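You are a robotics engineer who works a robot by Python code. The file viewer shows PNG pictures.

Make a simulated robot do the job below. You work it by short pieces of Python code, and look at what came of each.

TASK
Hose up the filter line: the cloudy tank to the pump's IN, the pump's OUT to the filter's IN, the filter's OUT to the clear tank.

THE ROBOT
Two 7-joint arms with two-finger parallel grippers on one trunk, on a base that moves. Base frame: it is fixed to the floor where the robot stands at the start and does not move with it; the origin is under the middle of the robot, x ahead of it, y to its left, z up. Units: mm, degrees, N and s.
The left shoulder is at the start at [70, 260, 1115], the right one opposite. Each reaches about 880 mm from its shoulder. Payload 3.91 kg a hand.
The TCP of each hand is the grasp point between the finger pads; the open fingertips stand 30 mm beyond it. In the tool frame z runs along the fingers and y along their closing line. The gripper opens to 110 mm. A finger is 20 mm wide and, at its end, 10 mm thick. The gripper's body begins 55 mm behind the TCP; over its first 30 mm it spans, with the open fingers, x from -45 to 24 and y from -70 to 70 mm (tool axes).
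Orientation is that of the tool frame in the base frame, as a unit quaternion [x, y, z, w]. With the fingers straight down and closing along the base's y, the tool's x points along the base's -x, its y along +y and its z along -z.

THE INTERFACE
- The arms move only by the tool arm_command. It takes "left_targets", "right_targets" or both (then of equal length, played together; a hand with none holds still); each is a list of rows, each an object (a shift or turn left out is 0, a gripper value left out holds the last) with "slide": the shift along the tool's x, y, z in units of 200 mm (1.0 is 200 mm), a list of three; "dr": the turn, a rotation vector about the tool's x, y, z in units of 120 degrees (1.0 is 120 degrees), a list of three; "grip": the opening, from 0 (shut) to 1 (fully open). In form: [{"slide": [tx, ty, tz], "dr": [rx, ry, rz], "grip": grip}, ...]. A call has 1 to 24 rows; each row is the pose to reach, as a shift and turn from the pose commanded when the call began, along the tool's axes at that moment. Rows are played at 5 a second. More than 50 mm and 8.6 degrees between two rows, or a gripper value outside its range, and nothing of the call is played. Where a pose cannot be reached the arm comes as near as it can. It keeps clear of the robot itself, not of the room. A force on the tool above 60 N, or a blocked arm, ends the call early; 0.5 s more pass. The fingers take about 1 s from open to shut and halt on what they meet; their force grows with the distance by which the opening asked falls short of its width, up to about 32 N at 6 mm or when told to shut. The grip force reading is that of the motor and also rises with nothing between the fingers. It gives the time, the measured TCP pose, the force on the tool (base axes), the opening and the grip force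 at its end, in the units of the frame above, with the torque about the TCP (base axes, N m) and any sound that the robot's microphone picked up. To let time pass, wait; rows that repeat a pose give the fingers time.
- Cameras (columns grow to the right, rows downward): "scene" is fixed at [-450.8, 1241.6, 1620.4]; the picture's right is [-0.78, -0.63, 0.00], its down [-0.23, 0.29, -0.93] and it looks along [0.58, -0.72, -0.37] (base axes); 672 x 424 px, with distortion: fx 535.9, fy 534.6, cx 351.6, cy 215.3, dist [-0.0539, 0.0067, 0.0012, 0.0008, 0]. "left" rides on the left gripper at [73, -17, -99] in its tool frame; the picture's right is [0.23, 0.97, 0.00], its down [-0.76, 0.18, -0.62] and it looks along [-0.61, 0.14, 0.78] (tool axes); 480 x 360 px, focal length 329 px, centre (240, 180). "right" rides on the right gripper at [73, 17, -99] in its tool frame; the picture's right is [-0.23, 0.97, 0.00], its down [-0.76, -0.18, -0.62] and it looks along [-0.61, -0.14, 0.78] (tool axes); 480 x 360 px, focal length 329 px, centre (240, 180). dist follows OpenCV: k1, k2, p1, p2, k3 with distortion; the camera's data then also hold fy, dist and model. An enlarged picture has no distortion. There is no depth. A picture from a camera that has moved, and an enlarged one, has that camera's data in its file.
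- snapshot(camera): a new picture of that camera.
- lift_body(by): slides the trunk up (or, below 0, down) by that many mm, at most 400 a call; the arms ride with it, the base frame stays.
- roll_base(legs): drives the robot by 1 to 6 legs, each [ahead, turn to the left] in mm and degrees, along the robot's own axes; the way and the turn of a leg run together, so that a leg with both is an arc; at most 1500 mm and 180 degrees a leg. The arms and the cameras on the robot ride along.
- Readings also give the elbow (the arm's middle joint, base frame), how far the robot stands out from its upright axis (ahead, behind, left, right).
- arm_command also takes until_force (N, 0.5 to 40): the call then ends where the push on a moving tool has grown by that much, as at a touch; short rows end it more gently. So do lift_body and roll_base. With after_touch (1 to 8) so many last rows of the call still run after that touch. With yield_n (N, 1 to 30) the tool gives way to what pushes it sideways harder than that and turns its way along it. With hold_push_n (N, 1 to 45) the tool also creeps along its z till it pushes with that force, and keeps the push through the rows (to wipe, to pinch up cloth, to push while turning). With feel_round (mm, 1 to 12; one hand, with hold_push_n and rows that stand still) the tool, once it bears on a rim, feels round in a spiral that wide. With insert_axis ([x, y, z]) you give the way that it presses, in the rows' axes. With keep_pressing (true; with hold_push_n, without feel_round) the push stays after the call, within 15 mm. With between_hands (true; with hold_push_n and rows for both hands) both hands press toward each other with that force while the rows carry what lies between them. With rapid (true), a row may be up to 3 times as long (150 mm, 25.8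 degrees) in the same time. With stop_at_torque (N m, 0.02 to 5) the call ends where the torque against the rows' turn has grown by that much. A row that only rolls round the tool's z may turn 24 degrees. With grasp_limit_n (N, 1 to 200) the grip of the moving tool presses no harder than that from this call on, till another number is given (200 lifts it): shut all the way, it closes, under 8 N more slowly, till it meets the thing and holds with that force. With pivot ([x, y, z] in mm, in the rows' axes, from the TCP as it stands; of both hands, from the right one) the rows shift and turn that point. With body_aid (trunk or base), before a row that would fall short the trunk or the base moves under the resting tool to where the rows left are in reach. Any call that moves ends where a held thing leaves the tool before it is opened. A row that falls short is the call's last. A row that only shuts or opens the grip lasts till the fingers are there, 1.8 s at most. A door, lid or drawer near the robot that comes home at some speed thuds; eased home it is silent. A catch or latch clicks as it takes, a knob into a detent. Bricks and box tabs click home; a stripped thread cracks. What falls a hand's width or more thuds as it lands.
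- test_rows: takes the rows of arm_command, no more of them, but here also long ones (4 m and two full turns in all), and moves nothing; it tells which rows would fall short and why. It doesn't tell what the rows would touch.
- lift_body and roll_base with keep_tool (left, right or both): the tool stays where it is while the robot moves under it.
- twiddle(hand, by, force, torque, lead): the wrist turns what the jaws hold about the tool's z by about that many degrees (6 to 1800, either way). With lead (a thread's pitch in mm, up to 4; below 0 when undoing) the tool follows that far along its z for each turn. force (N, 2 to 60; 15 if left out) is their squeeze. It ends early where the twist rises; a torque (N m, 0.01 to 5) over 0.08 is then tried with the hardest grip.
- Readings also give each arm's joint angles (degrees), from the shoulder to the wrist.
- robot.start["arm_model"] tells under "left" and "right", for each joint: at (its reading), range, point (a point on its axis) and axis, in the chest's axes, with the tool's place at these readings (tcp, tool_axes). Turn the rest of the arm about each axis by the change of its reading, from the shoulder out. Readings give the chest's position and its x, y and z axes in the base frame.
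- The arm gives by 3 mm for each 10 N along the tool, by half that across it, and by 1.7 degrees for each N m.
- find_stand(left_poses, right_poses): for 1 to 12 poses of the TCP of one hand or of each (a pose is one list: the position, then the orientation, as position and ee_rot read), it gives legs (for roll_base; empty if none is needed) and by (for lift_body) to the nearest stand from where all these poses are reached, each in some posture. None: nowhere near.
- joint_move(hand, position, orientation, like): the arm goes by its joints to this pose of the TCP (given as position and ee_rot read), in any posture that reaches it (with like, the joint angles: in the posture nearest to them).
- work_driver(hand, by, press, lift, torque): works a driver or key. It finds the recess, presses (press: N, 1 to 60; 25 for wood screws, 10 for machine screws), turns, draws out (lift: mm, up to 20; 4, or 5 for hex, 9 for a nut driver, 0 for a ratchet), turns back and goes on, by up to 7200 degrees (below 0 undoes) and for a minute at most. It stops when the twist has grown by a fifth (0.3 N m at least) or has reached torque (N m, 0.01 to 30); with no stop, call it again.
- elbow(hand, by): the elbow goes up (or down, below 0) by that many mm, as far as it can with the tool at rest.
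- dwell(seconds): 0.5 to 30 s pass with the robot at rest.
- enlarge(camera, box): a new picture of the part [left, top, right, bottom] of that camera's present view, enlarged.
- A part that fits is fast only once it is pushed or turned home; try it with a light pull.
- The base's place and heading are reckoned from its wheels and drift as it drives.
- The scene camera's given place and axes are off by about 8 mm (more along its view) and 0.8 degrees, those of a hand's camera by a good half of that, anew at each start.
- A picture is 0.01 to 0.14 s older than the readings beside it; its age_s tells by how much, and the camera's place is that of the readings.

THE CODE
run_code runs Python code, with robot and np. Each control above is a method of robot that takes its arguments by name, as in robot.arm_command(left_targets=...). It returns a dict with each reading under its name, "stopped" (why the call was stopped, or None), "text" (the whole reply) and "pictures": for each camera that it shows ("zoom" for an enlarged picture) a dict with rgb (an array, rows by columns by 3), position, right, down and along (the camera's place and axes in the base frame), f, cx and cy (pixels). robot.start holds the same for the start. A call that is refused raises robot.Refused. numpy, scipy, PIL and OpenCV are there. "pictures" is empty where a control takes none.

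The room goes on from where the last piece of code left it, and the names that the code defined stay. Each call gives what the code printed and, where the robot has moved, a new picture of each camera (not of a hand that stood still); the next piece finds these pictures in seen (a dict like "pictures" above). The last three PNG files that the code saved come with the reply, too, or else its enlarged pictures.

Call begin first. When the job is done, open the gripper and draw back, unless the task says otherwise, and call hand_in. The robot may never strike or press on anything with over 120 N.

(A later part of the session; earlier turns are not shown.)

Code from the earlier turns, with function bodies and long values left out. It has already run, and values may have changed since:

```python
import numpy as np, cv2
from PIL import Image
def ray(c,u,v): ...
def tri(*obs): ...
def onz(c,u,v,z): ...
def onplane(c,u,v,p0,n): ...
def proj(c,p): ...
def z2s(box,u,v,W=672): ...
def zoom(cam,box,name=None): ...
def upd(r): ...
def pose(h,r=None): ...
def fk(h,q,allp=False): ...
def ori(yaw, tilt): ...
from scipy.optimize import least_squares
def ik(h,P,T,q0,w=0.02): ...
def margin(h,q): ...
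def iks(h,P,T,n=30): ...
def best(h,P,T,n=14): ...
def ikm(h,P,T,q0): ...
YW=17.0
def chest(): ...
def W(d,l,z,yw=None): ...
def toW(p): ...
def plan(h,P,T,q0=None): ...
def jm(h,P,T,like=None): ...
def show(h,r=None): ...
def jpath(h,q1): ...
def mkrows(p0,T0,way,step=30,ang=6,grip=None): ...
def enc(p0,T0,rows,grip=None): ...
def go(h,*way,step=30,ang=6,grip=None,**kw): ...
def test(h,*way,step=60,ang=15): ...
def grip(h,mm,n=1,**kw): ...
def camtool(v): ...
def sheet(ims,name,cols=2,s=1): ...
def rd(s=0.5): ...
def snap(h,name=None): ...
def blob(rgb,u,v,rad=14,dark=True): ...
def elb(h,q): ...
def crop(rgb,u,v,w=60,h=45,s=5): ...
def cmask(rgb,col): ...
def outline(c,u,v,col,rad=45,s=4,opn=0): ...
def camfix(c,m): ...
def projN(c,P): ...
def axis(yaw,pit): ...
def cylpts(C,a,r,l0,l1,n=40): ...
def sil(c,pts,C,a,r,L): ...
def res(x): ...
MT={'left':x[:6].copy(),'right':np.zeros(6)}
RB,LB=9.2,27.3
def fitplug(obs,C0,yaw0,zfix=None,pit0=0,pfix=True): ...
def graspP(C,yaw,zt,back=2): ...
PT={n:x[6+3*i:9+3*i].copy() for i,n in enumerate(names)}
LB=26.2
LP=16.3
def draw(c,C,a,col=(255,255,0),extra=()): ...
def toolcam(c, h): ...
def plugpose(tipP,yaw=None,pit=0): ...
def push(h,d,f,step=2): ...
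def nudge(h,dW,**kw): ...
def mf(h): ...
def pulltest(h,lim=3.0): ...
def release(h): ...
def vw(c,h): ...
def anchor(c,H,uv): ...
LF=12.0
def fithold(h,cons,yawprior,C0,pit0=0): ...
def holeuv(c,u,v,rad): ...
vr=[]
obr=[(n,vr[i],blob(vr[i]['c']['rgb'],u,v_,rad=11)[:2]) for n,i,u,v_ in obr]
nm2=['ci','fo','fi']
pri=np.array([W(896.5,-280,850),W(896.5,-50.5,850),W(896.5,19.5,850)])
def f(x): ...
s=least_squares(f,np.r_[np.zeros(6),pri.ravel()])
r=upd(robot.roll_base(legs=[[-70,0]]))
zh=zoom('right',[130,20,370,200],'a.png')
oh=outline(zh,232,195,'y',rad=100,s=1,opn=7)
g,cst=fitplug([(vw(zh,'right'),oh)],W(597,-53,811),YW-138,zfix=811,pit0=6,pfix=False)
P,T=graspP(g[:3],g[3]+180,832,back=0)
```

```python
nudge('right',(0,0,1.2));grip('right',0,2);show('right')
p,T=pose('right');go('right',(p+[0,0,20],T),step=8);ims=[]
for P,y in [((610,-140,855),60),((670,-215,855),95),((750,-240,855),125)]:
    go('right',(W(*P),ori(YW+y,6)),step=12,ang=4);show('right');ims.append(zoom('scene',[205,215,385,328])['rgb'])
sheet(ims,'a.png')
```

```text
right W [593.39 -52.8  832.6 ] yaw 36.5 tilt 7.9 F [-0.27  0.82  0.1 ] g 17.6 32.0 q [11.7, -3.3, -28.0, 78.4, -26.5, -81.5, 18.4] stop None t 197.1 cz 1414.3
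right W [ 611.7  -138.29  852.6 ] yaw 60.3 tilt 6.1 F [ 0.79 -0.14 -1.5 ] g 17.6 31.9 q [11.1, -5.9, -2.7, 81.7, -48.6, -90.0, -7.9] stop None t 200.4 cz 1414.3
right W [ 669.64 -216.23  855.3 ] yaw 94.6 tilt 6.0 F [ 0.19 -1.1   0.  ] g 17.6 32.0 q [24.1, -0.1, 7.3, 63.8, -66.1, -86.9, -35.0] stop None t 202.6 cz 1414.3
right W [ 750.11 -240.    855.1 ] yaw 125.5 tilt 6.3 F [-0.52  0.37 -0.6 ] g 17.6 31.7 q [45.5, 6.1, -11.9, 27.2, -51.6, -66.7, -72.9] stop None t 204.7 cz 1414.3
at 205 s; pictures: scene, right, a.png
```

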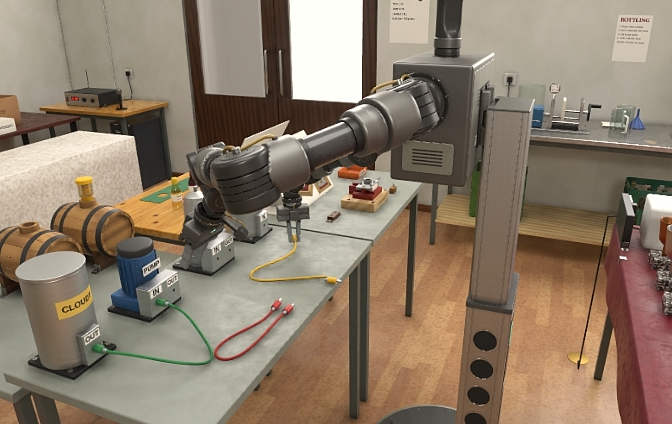

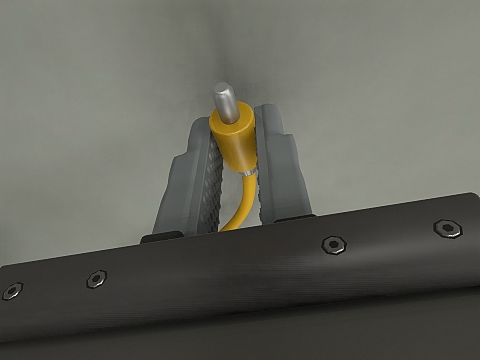

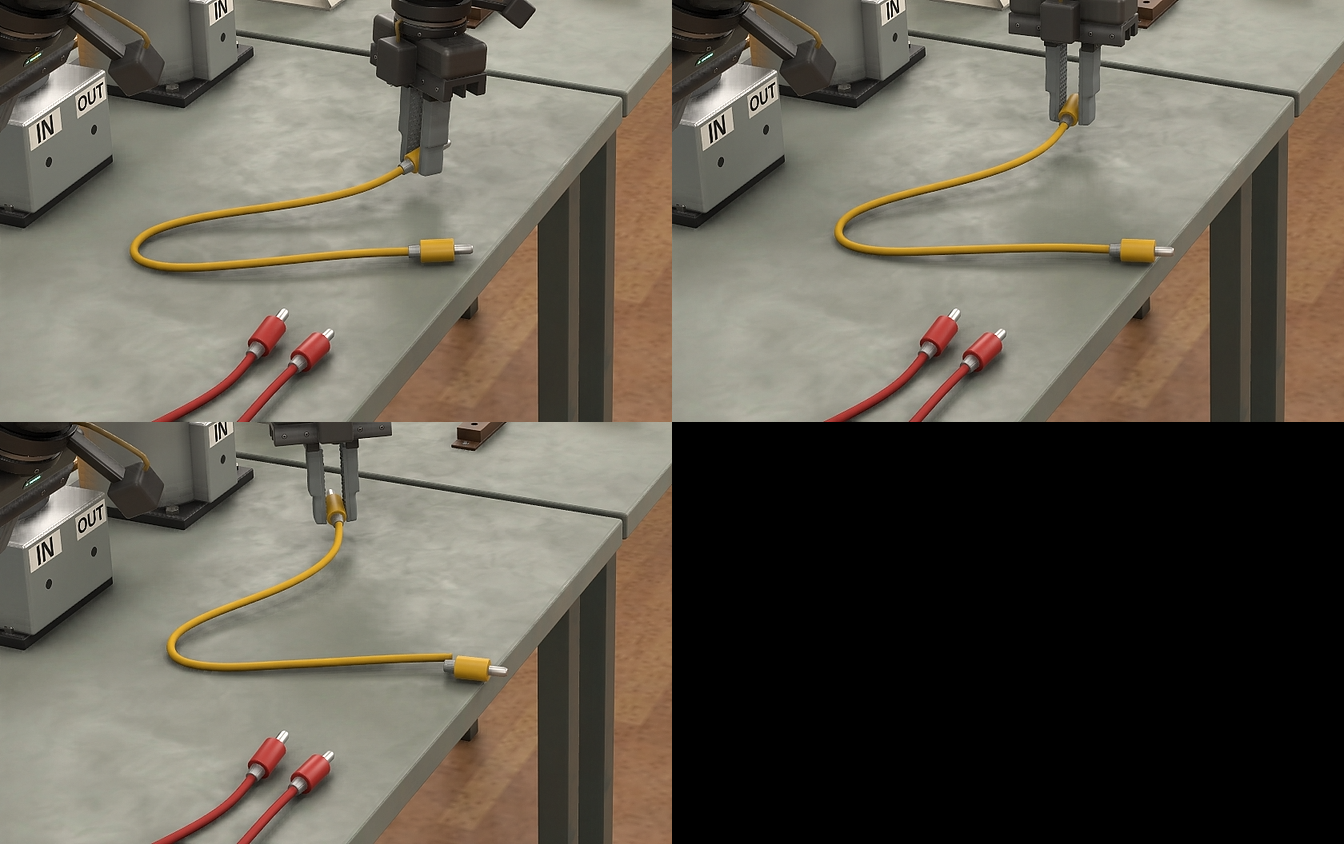

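```python
rd(1.5);z=zoom('scene',[240,225,360,300],'a.png');cs=camfix(z,MT['scene'])
```

```text
at 207 s; pictures: scene, a.png
```

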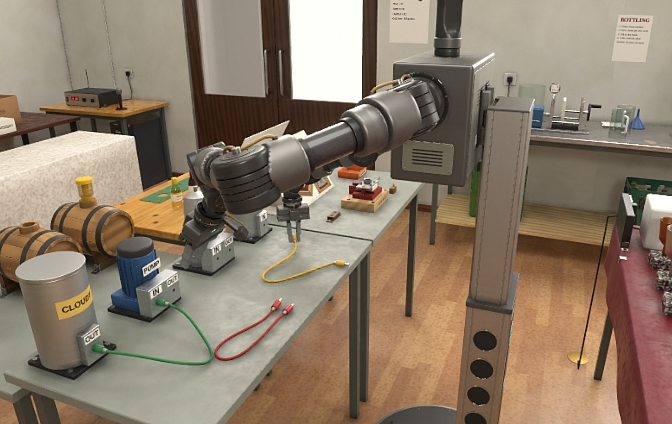

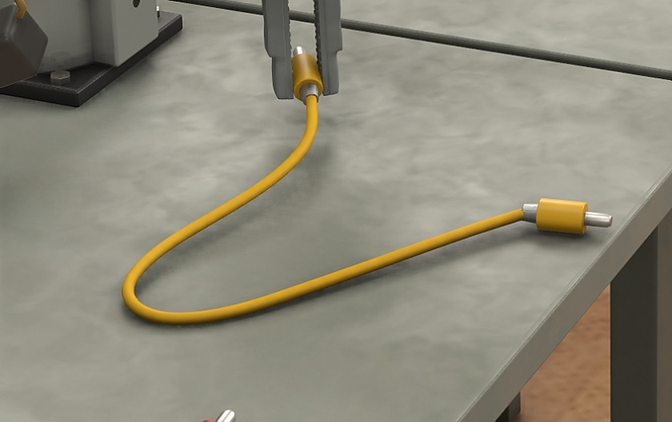

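```python
ims=[]
for i in range(4):
    rd(2);ims.append(zoom('scene',[235,215,375,303])['rgb'])
sheet(ims,'a.png')
```

```text
at 215 s; pictures: scene, a.png
```

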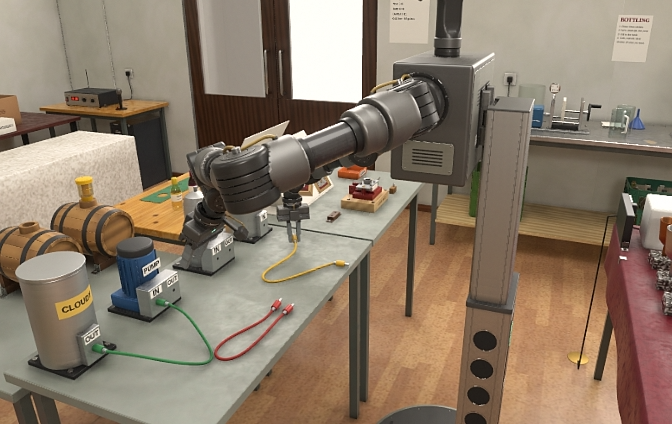

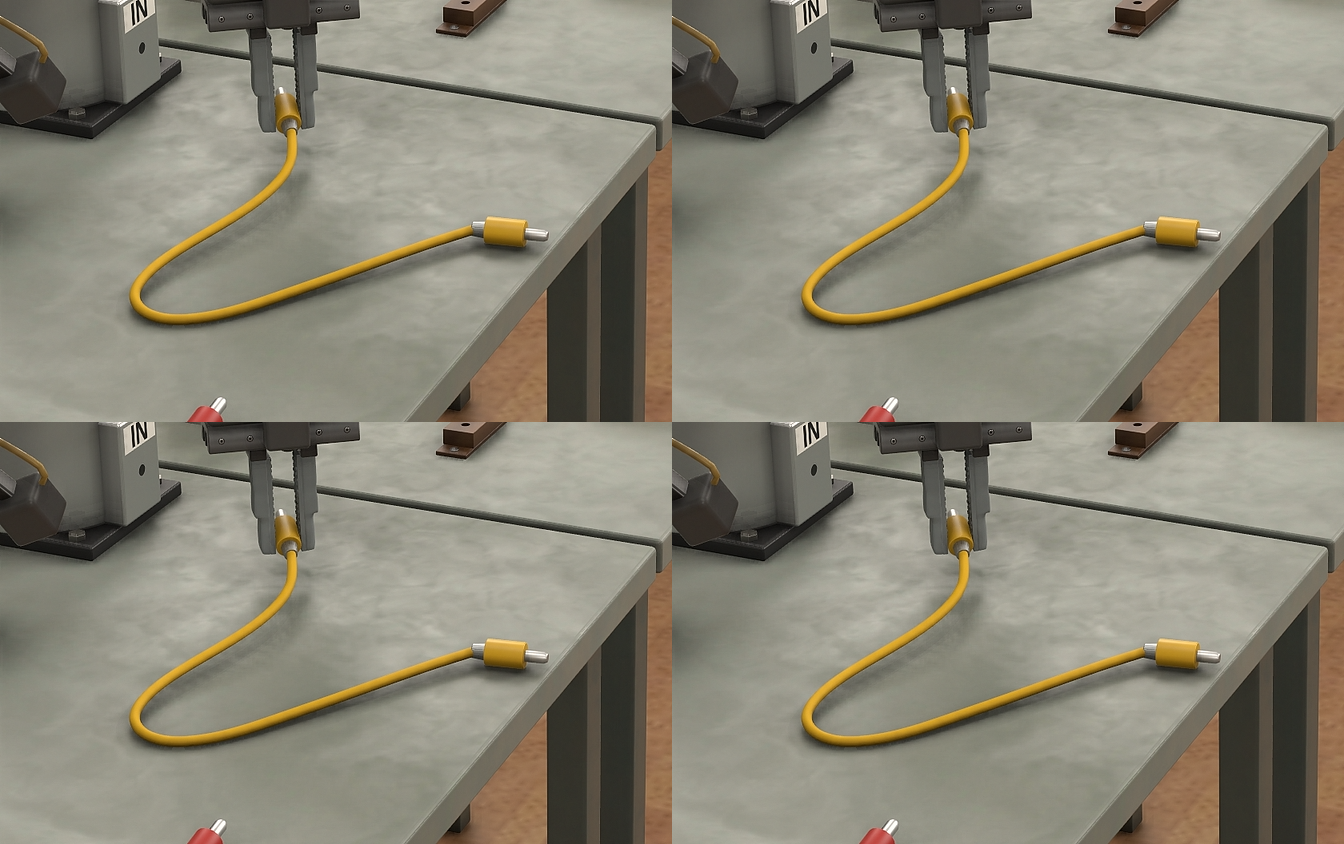

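```python
go('right',(W(760,-245,845),ori(YW+115,8)),step=8,ang=3)
go('right',(W(760,-245,829),ori(YW+115,8)),step=2,until_force=2.5);show('right')
grip('right',40,2);p,T=pose('right');go('right',(p+[0,0,55],T),step=10);rd(1.5)
z=zoom('scene',[235,215,375,303],'a.png');cs=camfix(z,MT['scene'])
m=(cmask(z['rgb'],'y')>0.15).astype(np.uint8);m=cv2.morphologyEx(m,cv2.MORPH_OPEN,cv2.getStructuringElement(cv2.MORPH_ELLIPSE,(17,17)))
n,lab,st,ce=cv2.connectedComponentsWithStats(m)
for i in range(1,n):print(ce[i],st[i,4],toW(onz(cs,*ce[i],810)))
```

```text
STOP stopped in row 9 (right hand): the force on the tool changed by as much as was asked; the commanded pose now lies on the row's line, as far along as the tool got
right W [ 761.63 -244.04  831.9 ] yaw 114.8 tilt 8.1 F [-0.27  0.82  0.3 ] g 17.5 31.5 q [48.5, 3.7, -6.1, 14.5, -32.4, -62.1, -84.7] stop stopped in row 9 (right hand): the force on the tool changed by as much as was asked; the commanded pose now lies on the row's line, as far along as the tool got t 218.7 cz 1414.1
[463.49  18.78] 277 [ 723.66 -516.52  810.  ]
[280.2  130.77] 517 [ 765.25 -258.98  810.  ]
[660.68 208.3 ] 1058 [ 452.14 -232.88  810.  ]
[504.21 231.43] 1074 [ 542.31 -160.82  810.  ]
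[659.28 364.58] 586 [381.34 -22.68 810.  ]
[657.39 400.23] 396 [368.29  19.06 810.  ]
[453.28 416.62] 257 [477.6   80.31 810.  ]
at 223 s; pictures: scene, right, a.png
```

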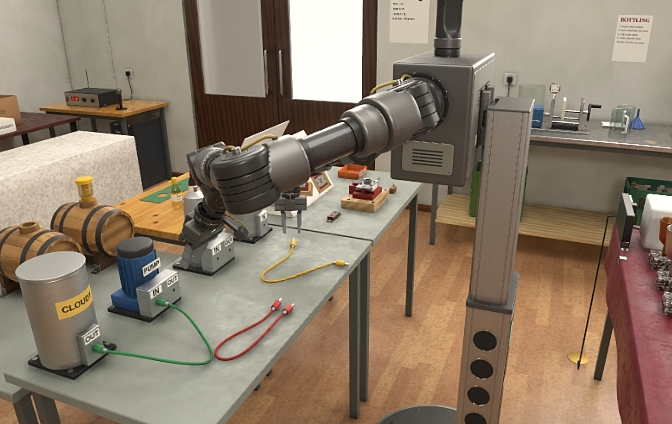

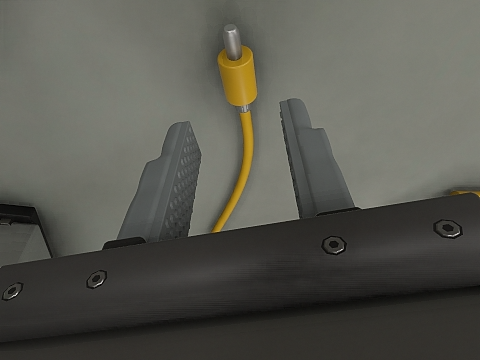

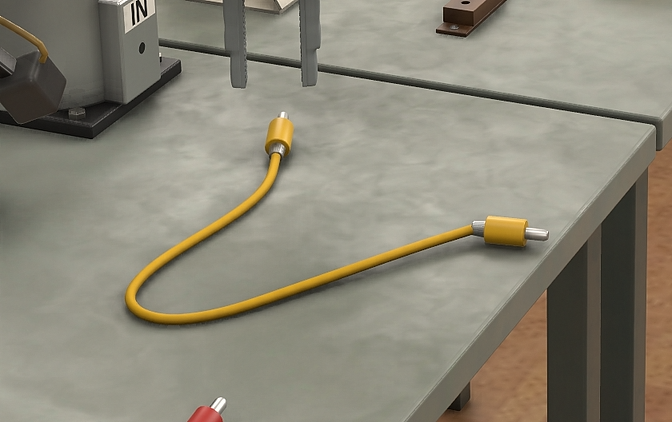

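```python
go('right',(W(640,-200,890),ori(YW+70,8)),(W(528,-170,875),ori(YW+28,10)),step=20,grip=50/110);rd();show('right')
zh=zoom('right',[130,20,370,200],'a.png')
```

```text
right W [ 527.54 -169.34  874.4 ] yaw 28.3 tilt 9.8 F [-0.57  0.18  0.  ] g 50.6 0.0 q [-7.4, -0.9, -13.5, 107.6, -6.3, -91.1, -8.6] stop None t 227.6 cz 1414.0
at 228 s; pictures: scene, right, a.png
```

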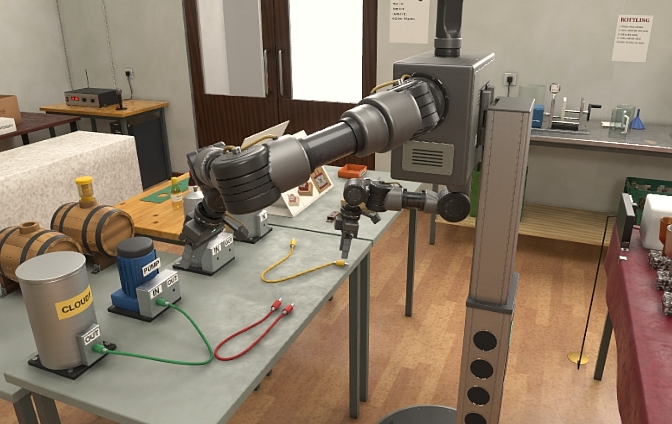

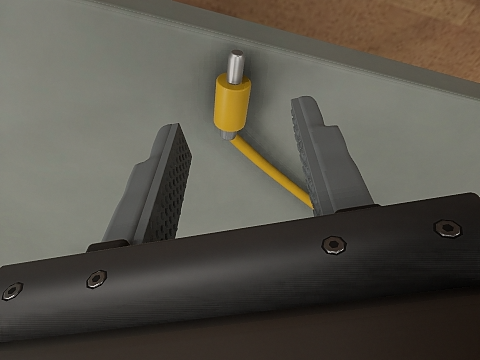

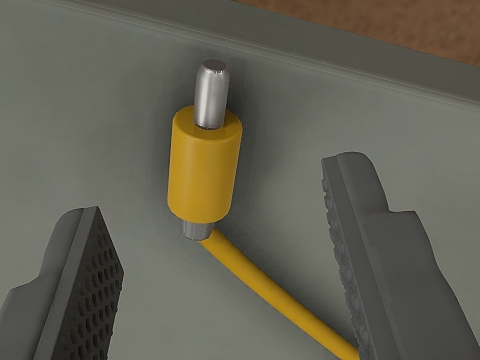

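```python
oh=outline(zh,203,175,'y',rad=90,s=1,opn=25)
g,cst=fitplug([(vw(zh,'right'),oh)],W(542,-160,811),YW-140,zfix=810,pit0=0,pfix=False);print(toW(g[:3]),g[3]-YW,g[4],cst)
Image.fromarray(draw(camfix(zh,MT['right']),g[:3],axis(g[3],g[4]))).save('a.png')
TILT=8
P,T=graspP(g[:3],g[3]+180,832,back=0)
go('right',(P+[0,0,25],T),grip=40/110);show('right')
go('right',(P+[0,0,9],T))
go('right',(P+[0,0,-5],T),step=2,until_force=3);show('right');vb=snap('right','b.png')
nudge('right',(0,0,1.2));grip('right',0,2);show('right')
```

```text
[ 546.13 -164.21  810.01] -169.50325304438482 12.607395355540582 1.267585732552374
right W [ 545.46 -164.78  856.5 ] yaw 10.2 tilt 7.9 F [ 0.48  0.9  -0.4 ] g 40.8 0.1 q [-2.6, 3.3, -22.7, 101.1, 2.9, -89.8, 10.0] stop None t 228.5 cz 1414.0
STOP stopped in row 8 (right hand): the force on the tool changed by as much as was asked; the commanded pose now lies on the row's line, as far along as the tool got
right W [ 542.37 -163.94  831.6 ] yaw 10.3 tilt 8.0 F [ 0.67 -0.2   0.2 ] g 40.8 0.4 q [-3.2, 2.6, -21.7, 96.7, 2.6, -85.0, 9.3] stop stopped in row 8 (right hand): the force on the tool changed by as much as was asked; the commanded pose now lies on the row's line, as far along as the tool got t 231.3 cz 1414.0
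right W [ 542.88 -163.99  831.7 ] yaw 10.3 tilt 8.0 F [-0.63 -0.02 -0.2 ] g 17.4 32.0 q [-3.1, 2.5, -21.7, 96.8, 2.6, -85.2, 9.2] stop None t 232.6 cz 1414.0
at 233 s; pictures: scene, right, a.png, b.png
```

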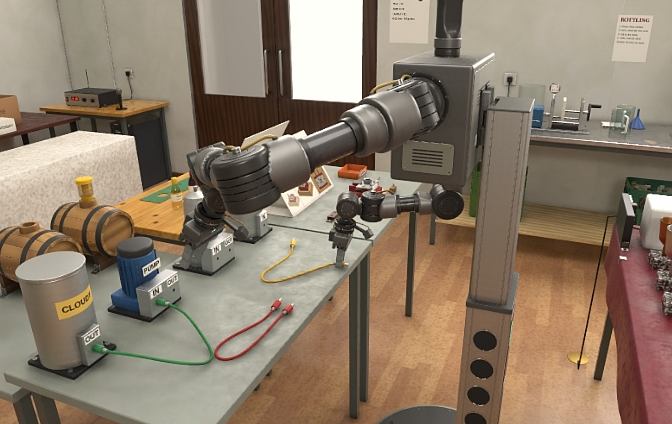

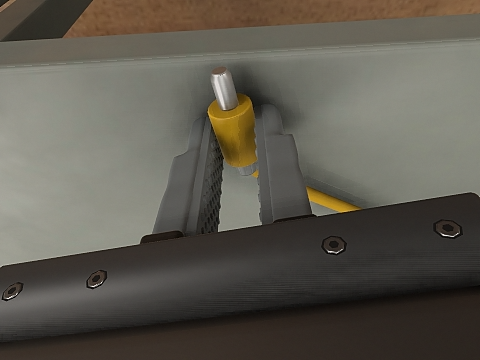

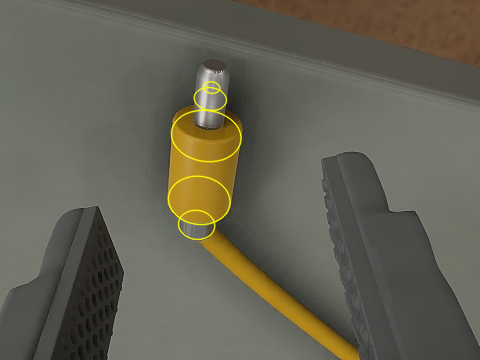

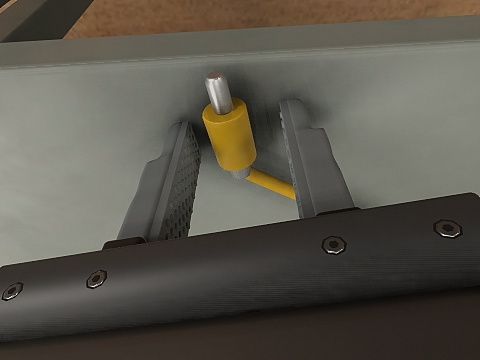

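```python
p,T=pose('right');go('right',(p+[0,0,14],T),step=8);ims=[]
for P,y in [((570,-200,846),55),((630,-260,846),90),((680,-300,846),115)]:
    go('right',(W(*P),ori(YW+y,7)),step=10,ang=4);rd(1);show('right');ims.append(zoom('scene',[235,205,385,299])['rgb'])
sheet(ims,'a.png')
```

```text
right W [ 570.56 -200.68  845.2 ] yaw 54.7 tilt 7.1 F [-0.28 -0.23 -0.8 ] g 17.4 32.5 q [0.1, -6.4, 3.0, 94.7, -24.0, -90.9, -33.9] stop None t 237.2 cz 1414.0
right W [ 630.25 -260.24  847.8 ] yaw 90.5 tilt 6.8 F [ 0.15  0.16 -0.7 ] g 17.4 31.7 q [13.7, -5.2, 18.3, 79.4, -41.7, -93.9, -65.1] stop None t 240.5 cz 1414.0
right W [ 680.49 -299.44  847.9 ] yaw 115.1 tilt 6.8 F [-3.95  2.46  5.7 ] g 17.4 32.2 q [24.8, 2.5, 17.1, 60.9, -49.9, -89.7, -81.4] stop None t 243.3 cz 1415.4
at 243 s; pictures: scene, right, a.png
```

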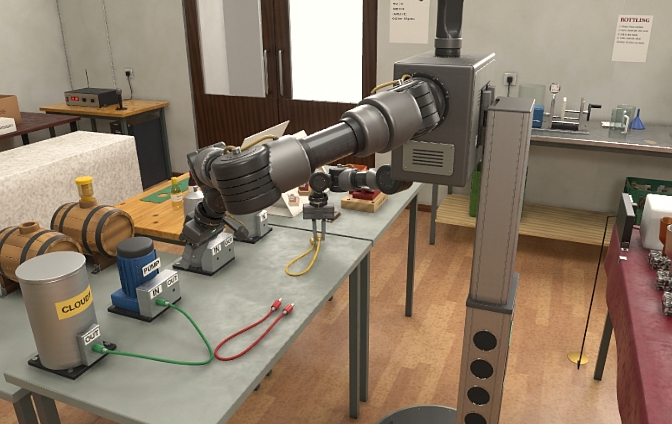

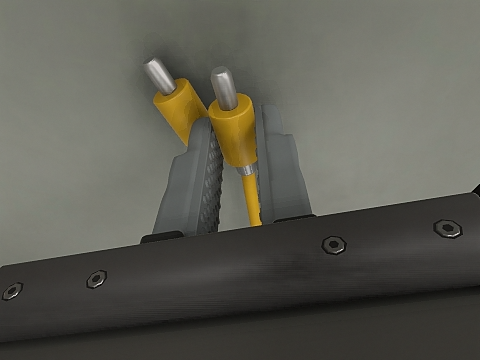

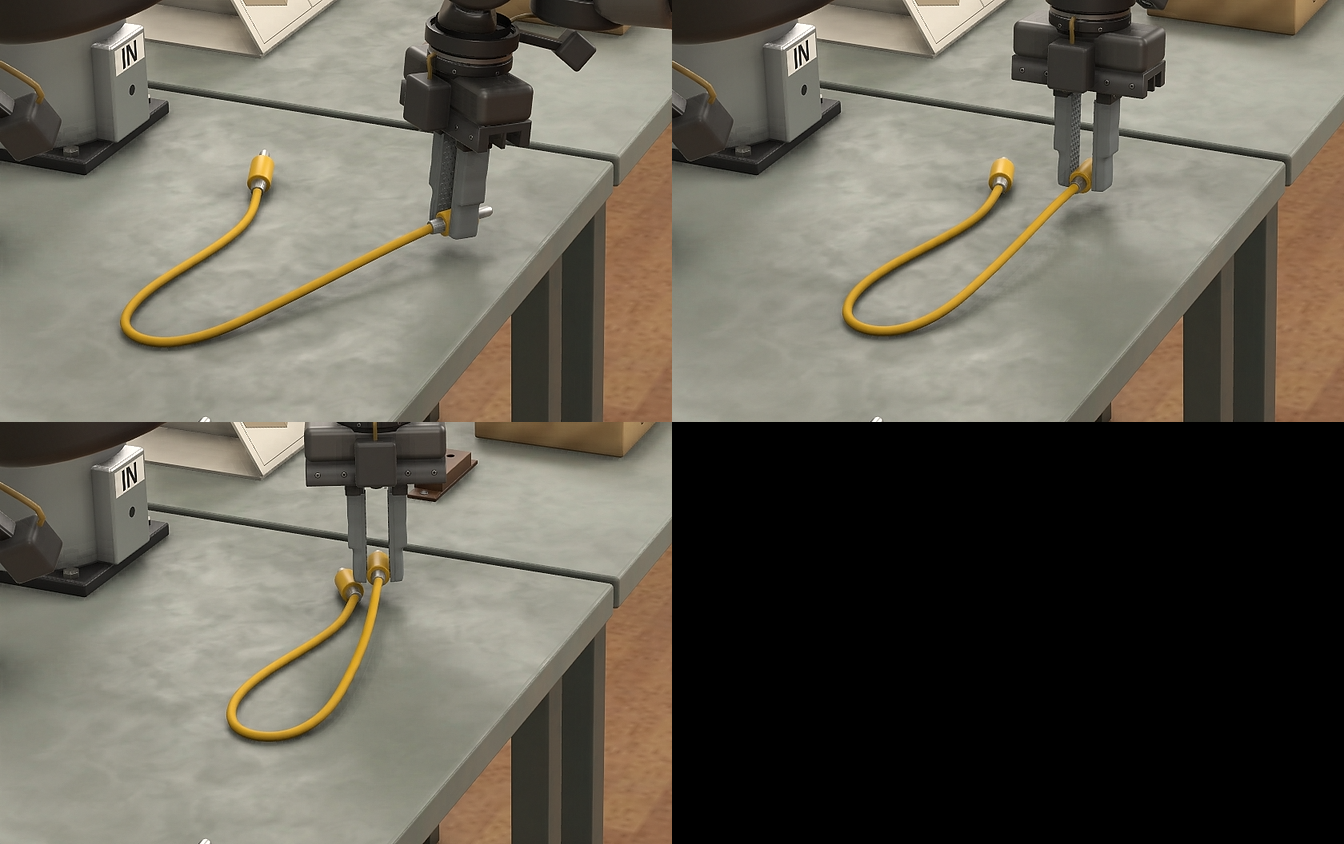

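```python
go('right',(W(672,-302,853),ori(YW+115,7)),(W(635,-310,850),ori(YW+110,8)),step=5,ang=3);rd(1.5);show('right')
z=zoom('scene',[255,205,375,280],'a.png')
```

```text
right W [ 635.71 -310.11  848.9 ] yaw 110.0 tilt 7.9 F [-0.28 -0.23 -0.6 ] g 17.4 31.8 q [18.6, -2.4, 28.4, 72.6, -55.0, -96.6, -80.6] stop None t 247.5 cz 1414.6
at 247 s; pictures: scene, right, a.png
```

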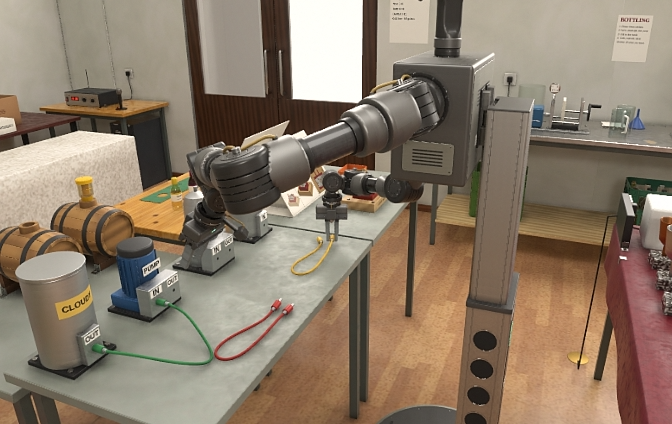

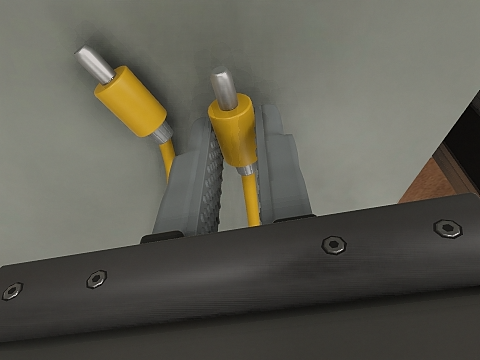

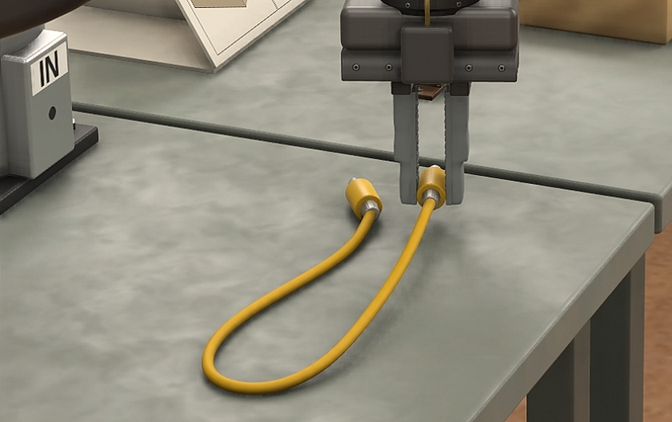

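```python
p,T=pose('right');go('right',(p+[0,0,-10],T),step=5);go('right',(p+[0,0,-21],T),step=2,until_force=2.5);show('right')
grip('right',34,2);p,T=pose('right');go('right',(p+[0,0,50],T),step=10);rd(1)
go('right',(W(650,-330,930),ori(YW+50,15)),(W(680,-340,990),ori(YW,35)),step=20);show('right')
go('left',(W(700,300,930),ori(YW,25)),step=20);show('left')
p,T=pose('left');q,m=plan('left',p,T,[30,10,0,70,0,-90,0]);print(q,m)
elb('left',q)
print(test('left',(W(650,200,890),ori(YW-45,20)),(W(613,165,875),ori(YW-87,22)),(W(613,158,832),ori(YW-87,22))))
z=zoom('scene',[195,205,375,365],'a.png')
```

```text
STOP stopped in row 6 (right hand): the force on the tool changed by as much as was asked; the commanded pose now lies on the row's line, as far along as the tool got
right W [ 636.42 -310.54  831.7 ] yaw 109.9 tilt 8.0 F [-0.86  0.26  0.  ] g 17.4 31.8 q [18.2, 0.2, 24.1, 68.8, -53.0, -91.8, -79.4] stop stopped in row 6 (right hand): the force on the tool changed by as much as was asked; the commanded pose now lies on the row's line, as far along as the tool got t 249.9 cz 1414.6
short 15.747836365151793  19 (row 19: the arm would meet the robot's body; short by 8.0 mm and 6.0 degrees)
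right joints allow a turn about the tool's z of: [280.0, 0.0]
trunk travel left (down, up): [-925.0, 15.0]
robot x, y, heading: [149.2, 28.1, 17.1]
stands out: [568.0, 284.0, 650.0, 390.0]
chest position: [147.4, 26.8, 1414.5]
chest axes: [[0.9553, 0.2956, -0.0003], [-0.2956, 0.9553, -0.0006], [0.0002, 0.0006, 1.0]]
right W [ 673.65 -338.23  975.7 ] yaw 10.9 tilt 30.8 F [-0.43 -0.39  0.5 ] g 33.6 0.0 q [18.9, -10.6, 14.9, 102.5, 80.0, -87.2, -106.8] stop None t 259.0 cz 1414.5
left W [699.06 297.62 927.8 ] yaw 0.0 tilt 25.3 F [-0.69 -0.21  0.6 ] g 42.4 0.1 q [55.4, 45.1, -85.6, 92.7, -45.4, -39.8, 118.9] stop None t 261.3 cz 1414.6
[ 12.57   7.71   9.9   92.27 -46.63 -76.88  37.55] 30.705799501491157
elbow target [ 328.76  299.53 1055.96] now [ 452.4   490.25 1251.8 ]
left W [700.11 300.02 929.6 ] yaw 0.1 tilt 25.0 F [ 0.45 -0.24 -0.3 ] g 42.4 0.1 q [14.0, 10.1, 8.6, 91.1, -54.6, -75.8, 47.0] stop None t 263.9 cz 1415.1
every row is in reach
at 264 s; pictures: scene, right, left, a.png
```

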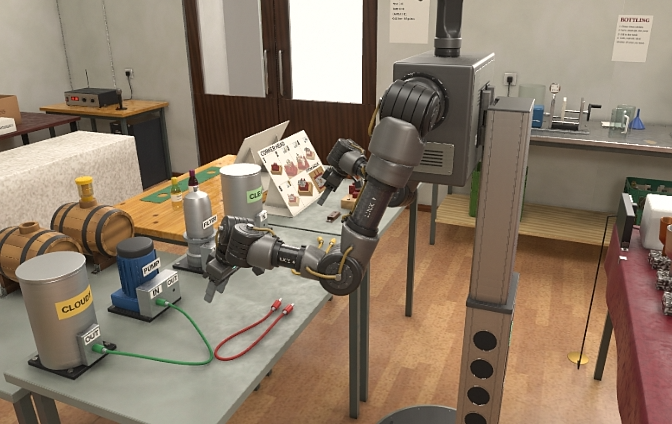

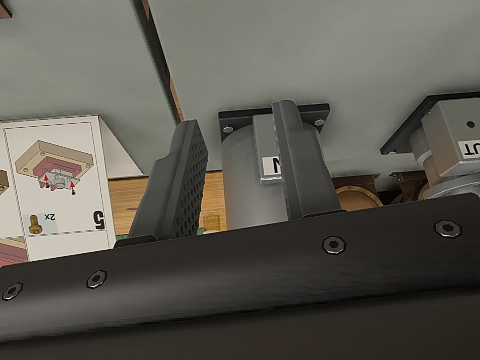

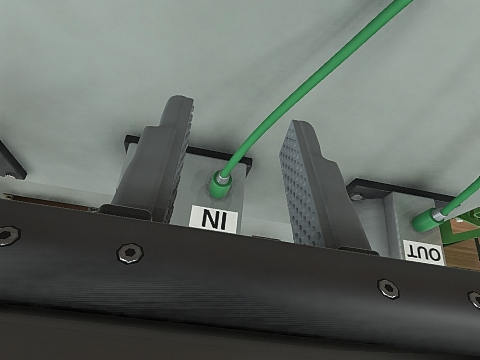

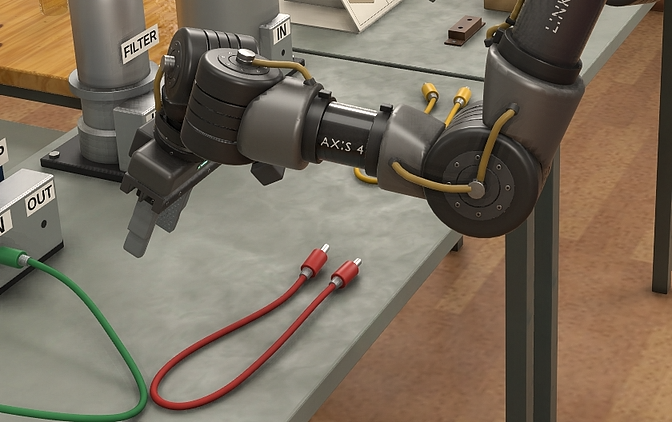

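```python
go('left',(W(650,210,890),ori(YW-45,20)),(W(613,168,872),ori(YW-87,22)),step=20,grip=38/110);rd();show('left')
zh=zoom('left',[130,0,370,180],'a.png');zs=zoom('scene',[258,285,308,322],'b.png')
```

```text
left W [612.02 167.17 871.9 ] yaw -87.1 tilt 21.6 F [-0.43 -0.71 -0.2 ] g 37.6 0.1 q [27.5, 24.5, -35.1, 78.9, -77.9, -35.8, 19.7] stop None t 268.0 cz 1414.3
at 268 s; pictures: scene, left, a.png, b.png
```

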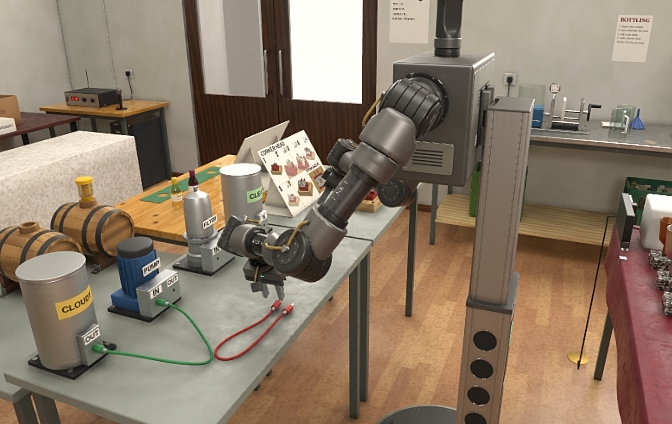

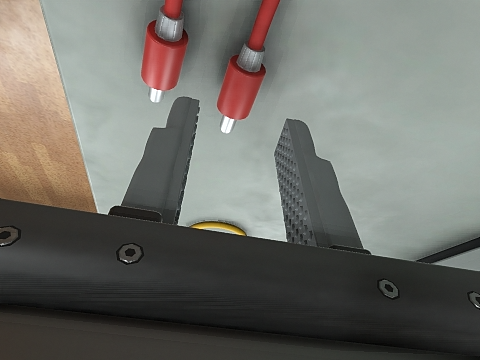

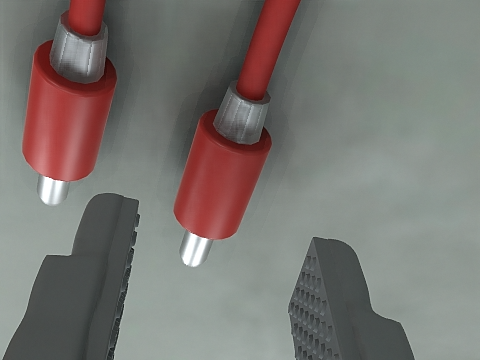

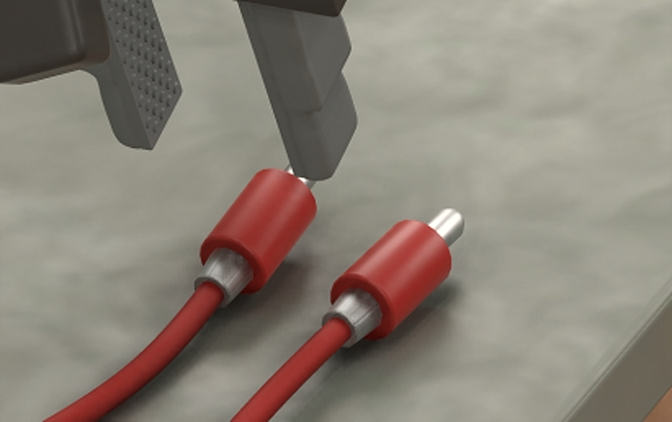

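```python
oh=outline(zh,220,185,'r',rad=100,s=1,opn=5)
g,cst=fitplug([(vw(zh,'left'),oh)],W(613,147,811),YW-87,zfix=811,pit0=6,pfix=False);print(toW(g[:3]),g[3]-YW,g[4],cst)
Image.fromarray(draw(camfix(zh,MT['left']),g[:3],axis(g[3],g[4]))).save('a.png')
TILT=26
P,T=graspP(g[:3],g[3],832)
print(test('left',(P+[0,0,28],T),(P+[0,0,-3],T)))
go('left',(P+[0,0,28],T));show('left')
go('left',(P+[0,0,9],T))
go('left',(P+[0,0,-5],T),step=2,until_force=3);show('left')
```

```text
[612.45 149.09 811.11] -91.20437469645975 12.830589146982495 0.5545876950028856
every row is in reach
left W [612.34 160.69 859.3 ] yaw -91.3 tilt 26.4 F [0.37 0.2  0.9 ] g 37.6 0.1 q [29.1, 25.3, -38.9, 73.8, -73.6, -27.4, 12.0] stop None t 268.9 cz 1414.3
STOP stopped in row 8 (left hand): the force on the tool changed by as much as was asked; the commanded pose now lies on the row's line, as far along as the tool got
left W [613.24 161.25 831.7 ] yaw -91.2 tilt 25.8 F [0.09 0.29 0.2 ] g 37.6 0.1 q [28.6, 24.0, -40.5, 68.2, -68.7, -26.9, 6.1] stop stopped in row 8 (left hand): the force on the tool changed by as much as was asked; the commanded pose now lies on the row's line, as far along as the tool got t 271.6 cz 1414.2
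at 272 s; pictures: scene, left, a.png
```

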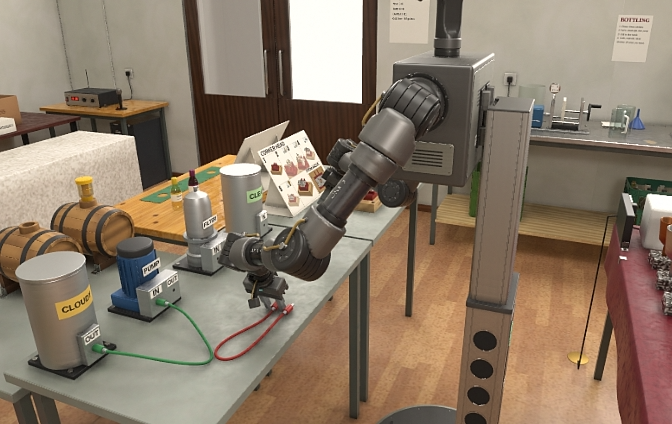

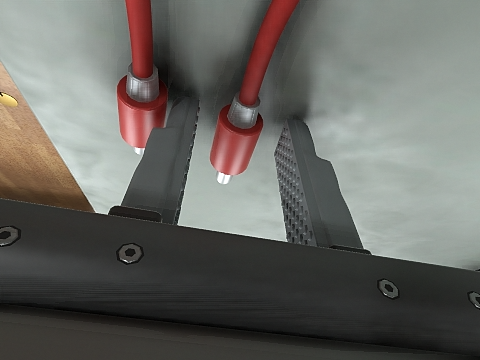

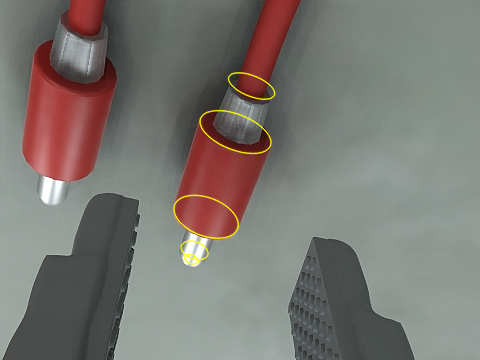

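```python
nudge('left',(0,0,1.2));grip('left',0,2);show('left')
p,T=pose('left');go('left',(p+W(6,0,28),T),step=8);ims=[]
for P,y,t in [((670,125,868),-70,20),((735,130,870),-35,17),((750,170,872),-5,15)]:
    go('left',(W(*P),ori(YW+y,t)),step=10,ang=4);rd(1);show('left');ims.append(zoom('scene',[150,250,350,376])['rgb'])
sheet(ims,'a.png')
```

```text
left W [614.24 161.78 833.7 ] yaw -91.2 tilt 25.8 F [ 0.44  0.07 -0.2 ] g 17.5 31.9 q [28.6, 24.1, -40.4, 68.5, -68.9, -27.0, 6.4] stop None t 273.0 cz 1414.3
left W [670.16 125.45 867.1 ] yaw -69.7 tilt 20.1 F [-0.38  0.12 -0.1 ] g 17.5 31.8 q [32.9, 17.8, -38.7, 69.4, -68.3, -40.8, 30.0] stop None t 277.1 cz 1414.3
left W [734.59 129.59 870.2 ] yaw -35.0 tilt 17.0 F [-0.44 -0.07  0.1 ] g 17.5 31.6 q [35.1, 11.8, -34.2, 61.3, -55.7, -53.7, 47.9] stop None t 280.3 cz 1414.3
left W [749.85 169.26 872.  ] yaw -5.0 tilt 15.1 F [ 0.88  0.15 -0.4 ] g 17.5 32.3 q [32.9, 10.4, -27.0, 61.5, -48.0, -65.0, 63.9] stop None t 283.4 cz 1414.3
at 283 s; pictures: scene, left, a.png
```

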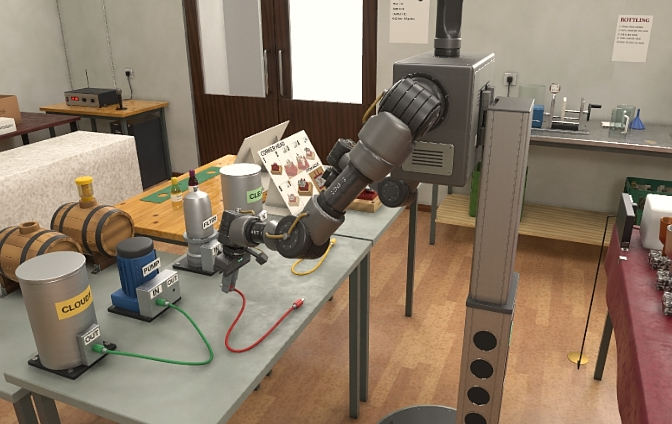

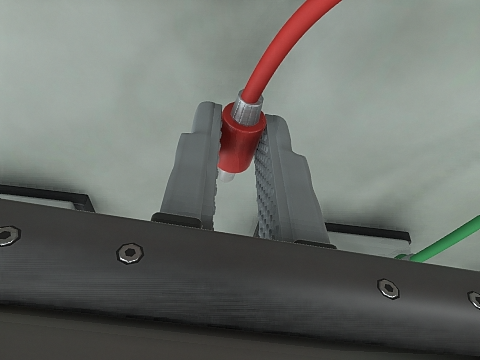

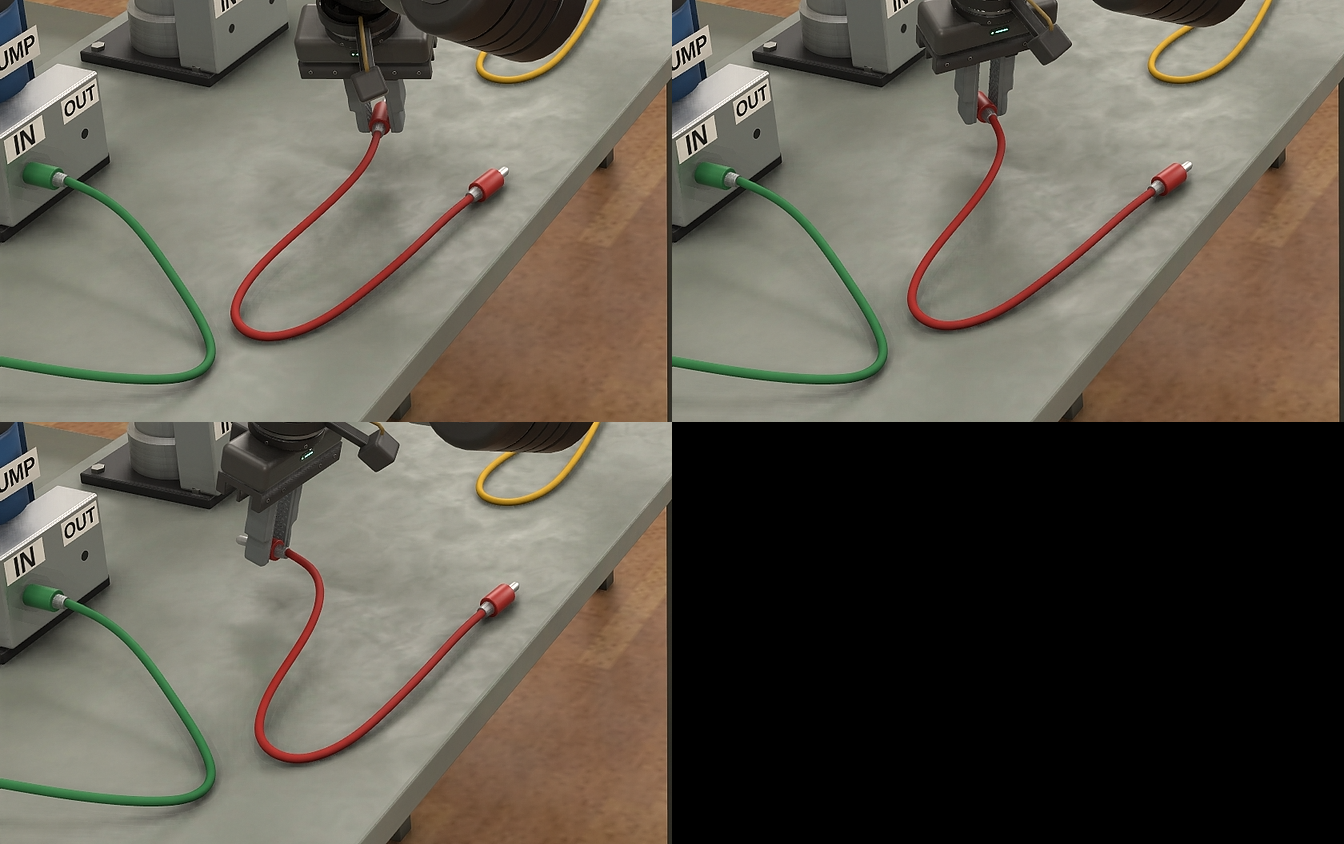

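```python
go('right',(W(680,-338,1020),ori(YW+15,35)));show('right')
r=upd(robot.lift_body(by=-80,keep_tool='left'));show('left');show('right')
print(test('left',(W(835,240,872),ori(YW,14)),(W(880,240,872),ori(YW,14))))
go('left',(W(810,225,872),ori(YW,14)),(W(838,239,872),ori(YW,14)),step=10,ang=3);rd(1);show('left')
zs=zoom('scene',[145,262,215,307],'b.png');zh=zoom('left',[165,85,325,205],'c.png')
```

```text
right W [ 679.79 -337.29 1020.5 ] yaw 14.8 tilt 35.0 F [-1.04  1.05 -0.8 ] g 33.6 0.0 q [16.8, -2.8, 6.5, 108.6, 74.1, -98.0, -93.1] stop None t 284.3 cz 1413.6
left W [750.48 169.28 872.2 ] yaw -5.0 tilt 15.1 F [-0.74 -0.71 -0.7 ] g 17.5 32.3 q [33.6, 3.9, -6.9, 70.0, -73.6, -82.5, 73.9] stop None t 286.2 cz 1336.0
right W [ 680.17 -337.41  940.2 ] yaw 14.8 tilt 35.0 F [0.39 0.93 0.1 ] g 33.6 0.0 q [16.9, -3.0, 6.8, 108.5, 74.3, -97.9, -93.6] stop None t 286.2 cz 1336.0
every row is in reach
left W [838.67 237.79 871.1 ] yaw -0.3 tilt 14.1 F [ 0.17  0.89 -0.2 ] g 17.5 31.7 q [47.6, 10.3, -16.0, 44.5, -51.0, -67.1, 56.4] stop None t 290.3 cz 1335.7
at 290 s; pictures: scene, right, left, b.png, c.png
```

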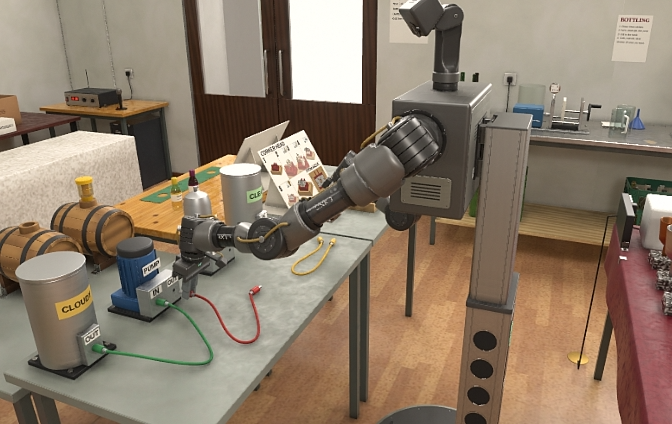

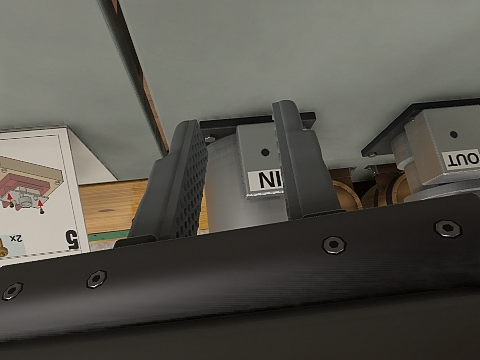

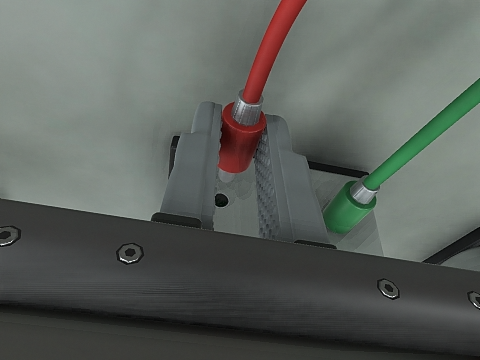

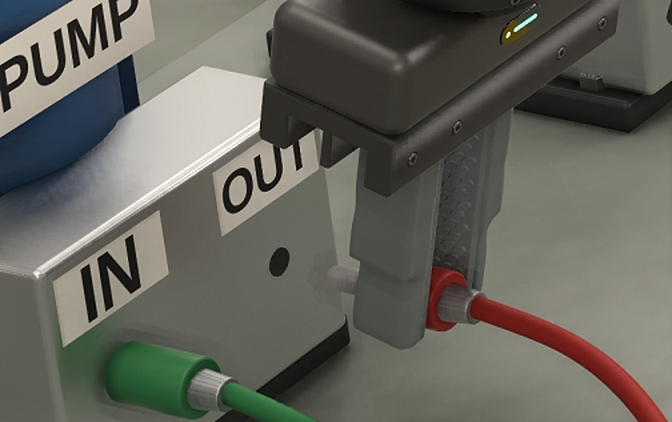

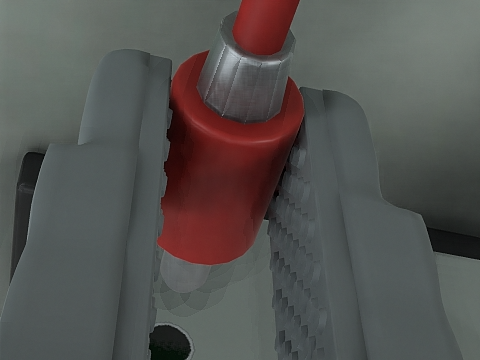

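```python
H=PT['po'];v=snap('left');hu=holeuv(v['c'],221,200,10);print(hu)
zu=((hu[0]-165)*3,(hu[1]-85)*3);print(zu)
cs,e=anchor(camfix(zs,MT['scene']),H,holeuv(zs,279,262,24));print(e)
ch,e=anchor(camfix(zh,MT['left']),H,(169,346));print(toW(e))
p,T=pose('left')
cons=[(cs,'pt',0,LB/2+LP,(327,276)),(cs,'pt',0,-LB/2-LF,(476,306)),
 (ch,'c',RB-.2,-LB/2,[(170,90),(182,65),(303,112),(290,133),(245,145),(205,132),(180,112)]),
 (ch,'c',RB-.2,LB/2,[(159,243),(175,256),(210,265),(245,252)]),
 (ch,'sph',3.6,LB/2+LP-3.6,[(161,275),(178,292),(200,285)])]
xx,fun=fithold('left',cons,YW,p+T[:,2]*24);print(toW(xx[:3]),xx[3]-YW,xx[4],fun)
a=axis(xx[3],xx[4]);tip=xx[:3]+a*(LB/2+LP);print('tip-hole',toW(tip-H),T.T@(xx[:3]-p))
Image.fromarray(draw(cs,xx[:3],a,extra=[H])).save('a.png');Image.fromarray(draw(ch,xx[:3],a,extra=[H])).resize((960,720)).save('b.png')
```

```text
[221.12 200.49]
(np.float64(168.35286631252768), np.float64(346.47454625940685))
[ 0.27  0.69 -0.24]
[ 0.07 -0.33  0.05]
[849.55 238.48 847.64] 0.1602763208986815 0.37065113872343514 [ 0.11  1.36  0.06  0.52  1.23  0.98  0.9   1.5   0.14 -0.33 -0.65  0.02 -0.59 -0.19  0.08  0.08  0.65  0.48 -0.65]
tip-hole [-17.7   -0.99  -1.98] [-4.82  0.84 25.4 ]
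at 290 s; pictures: a.png, b.png
```

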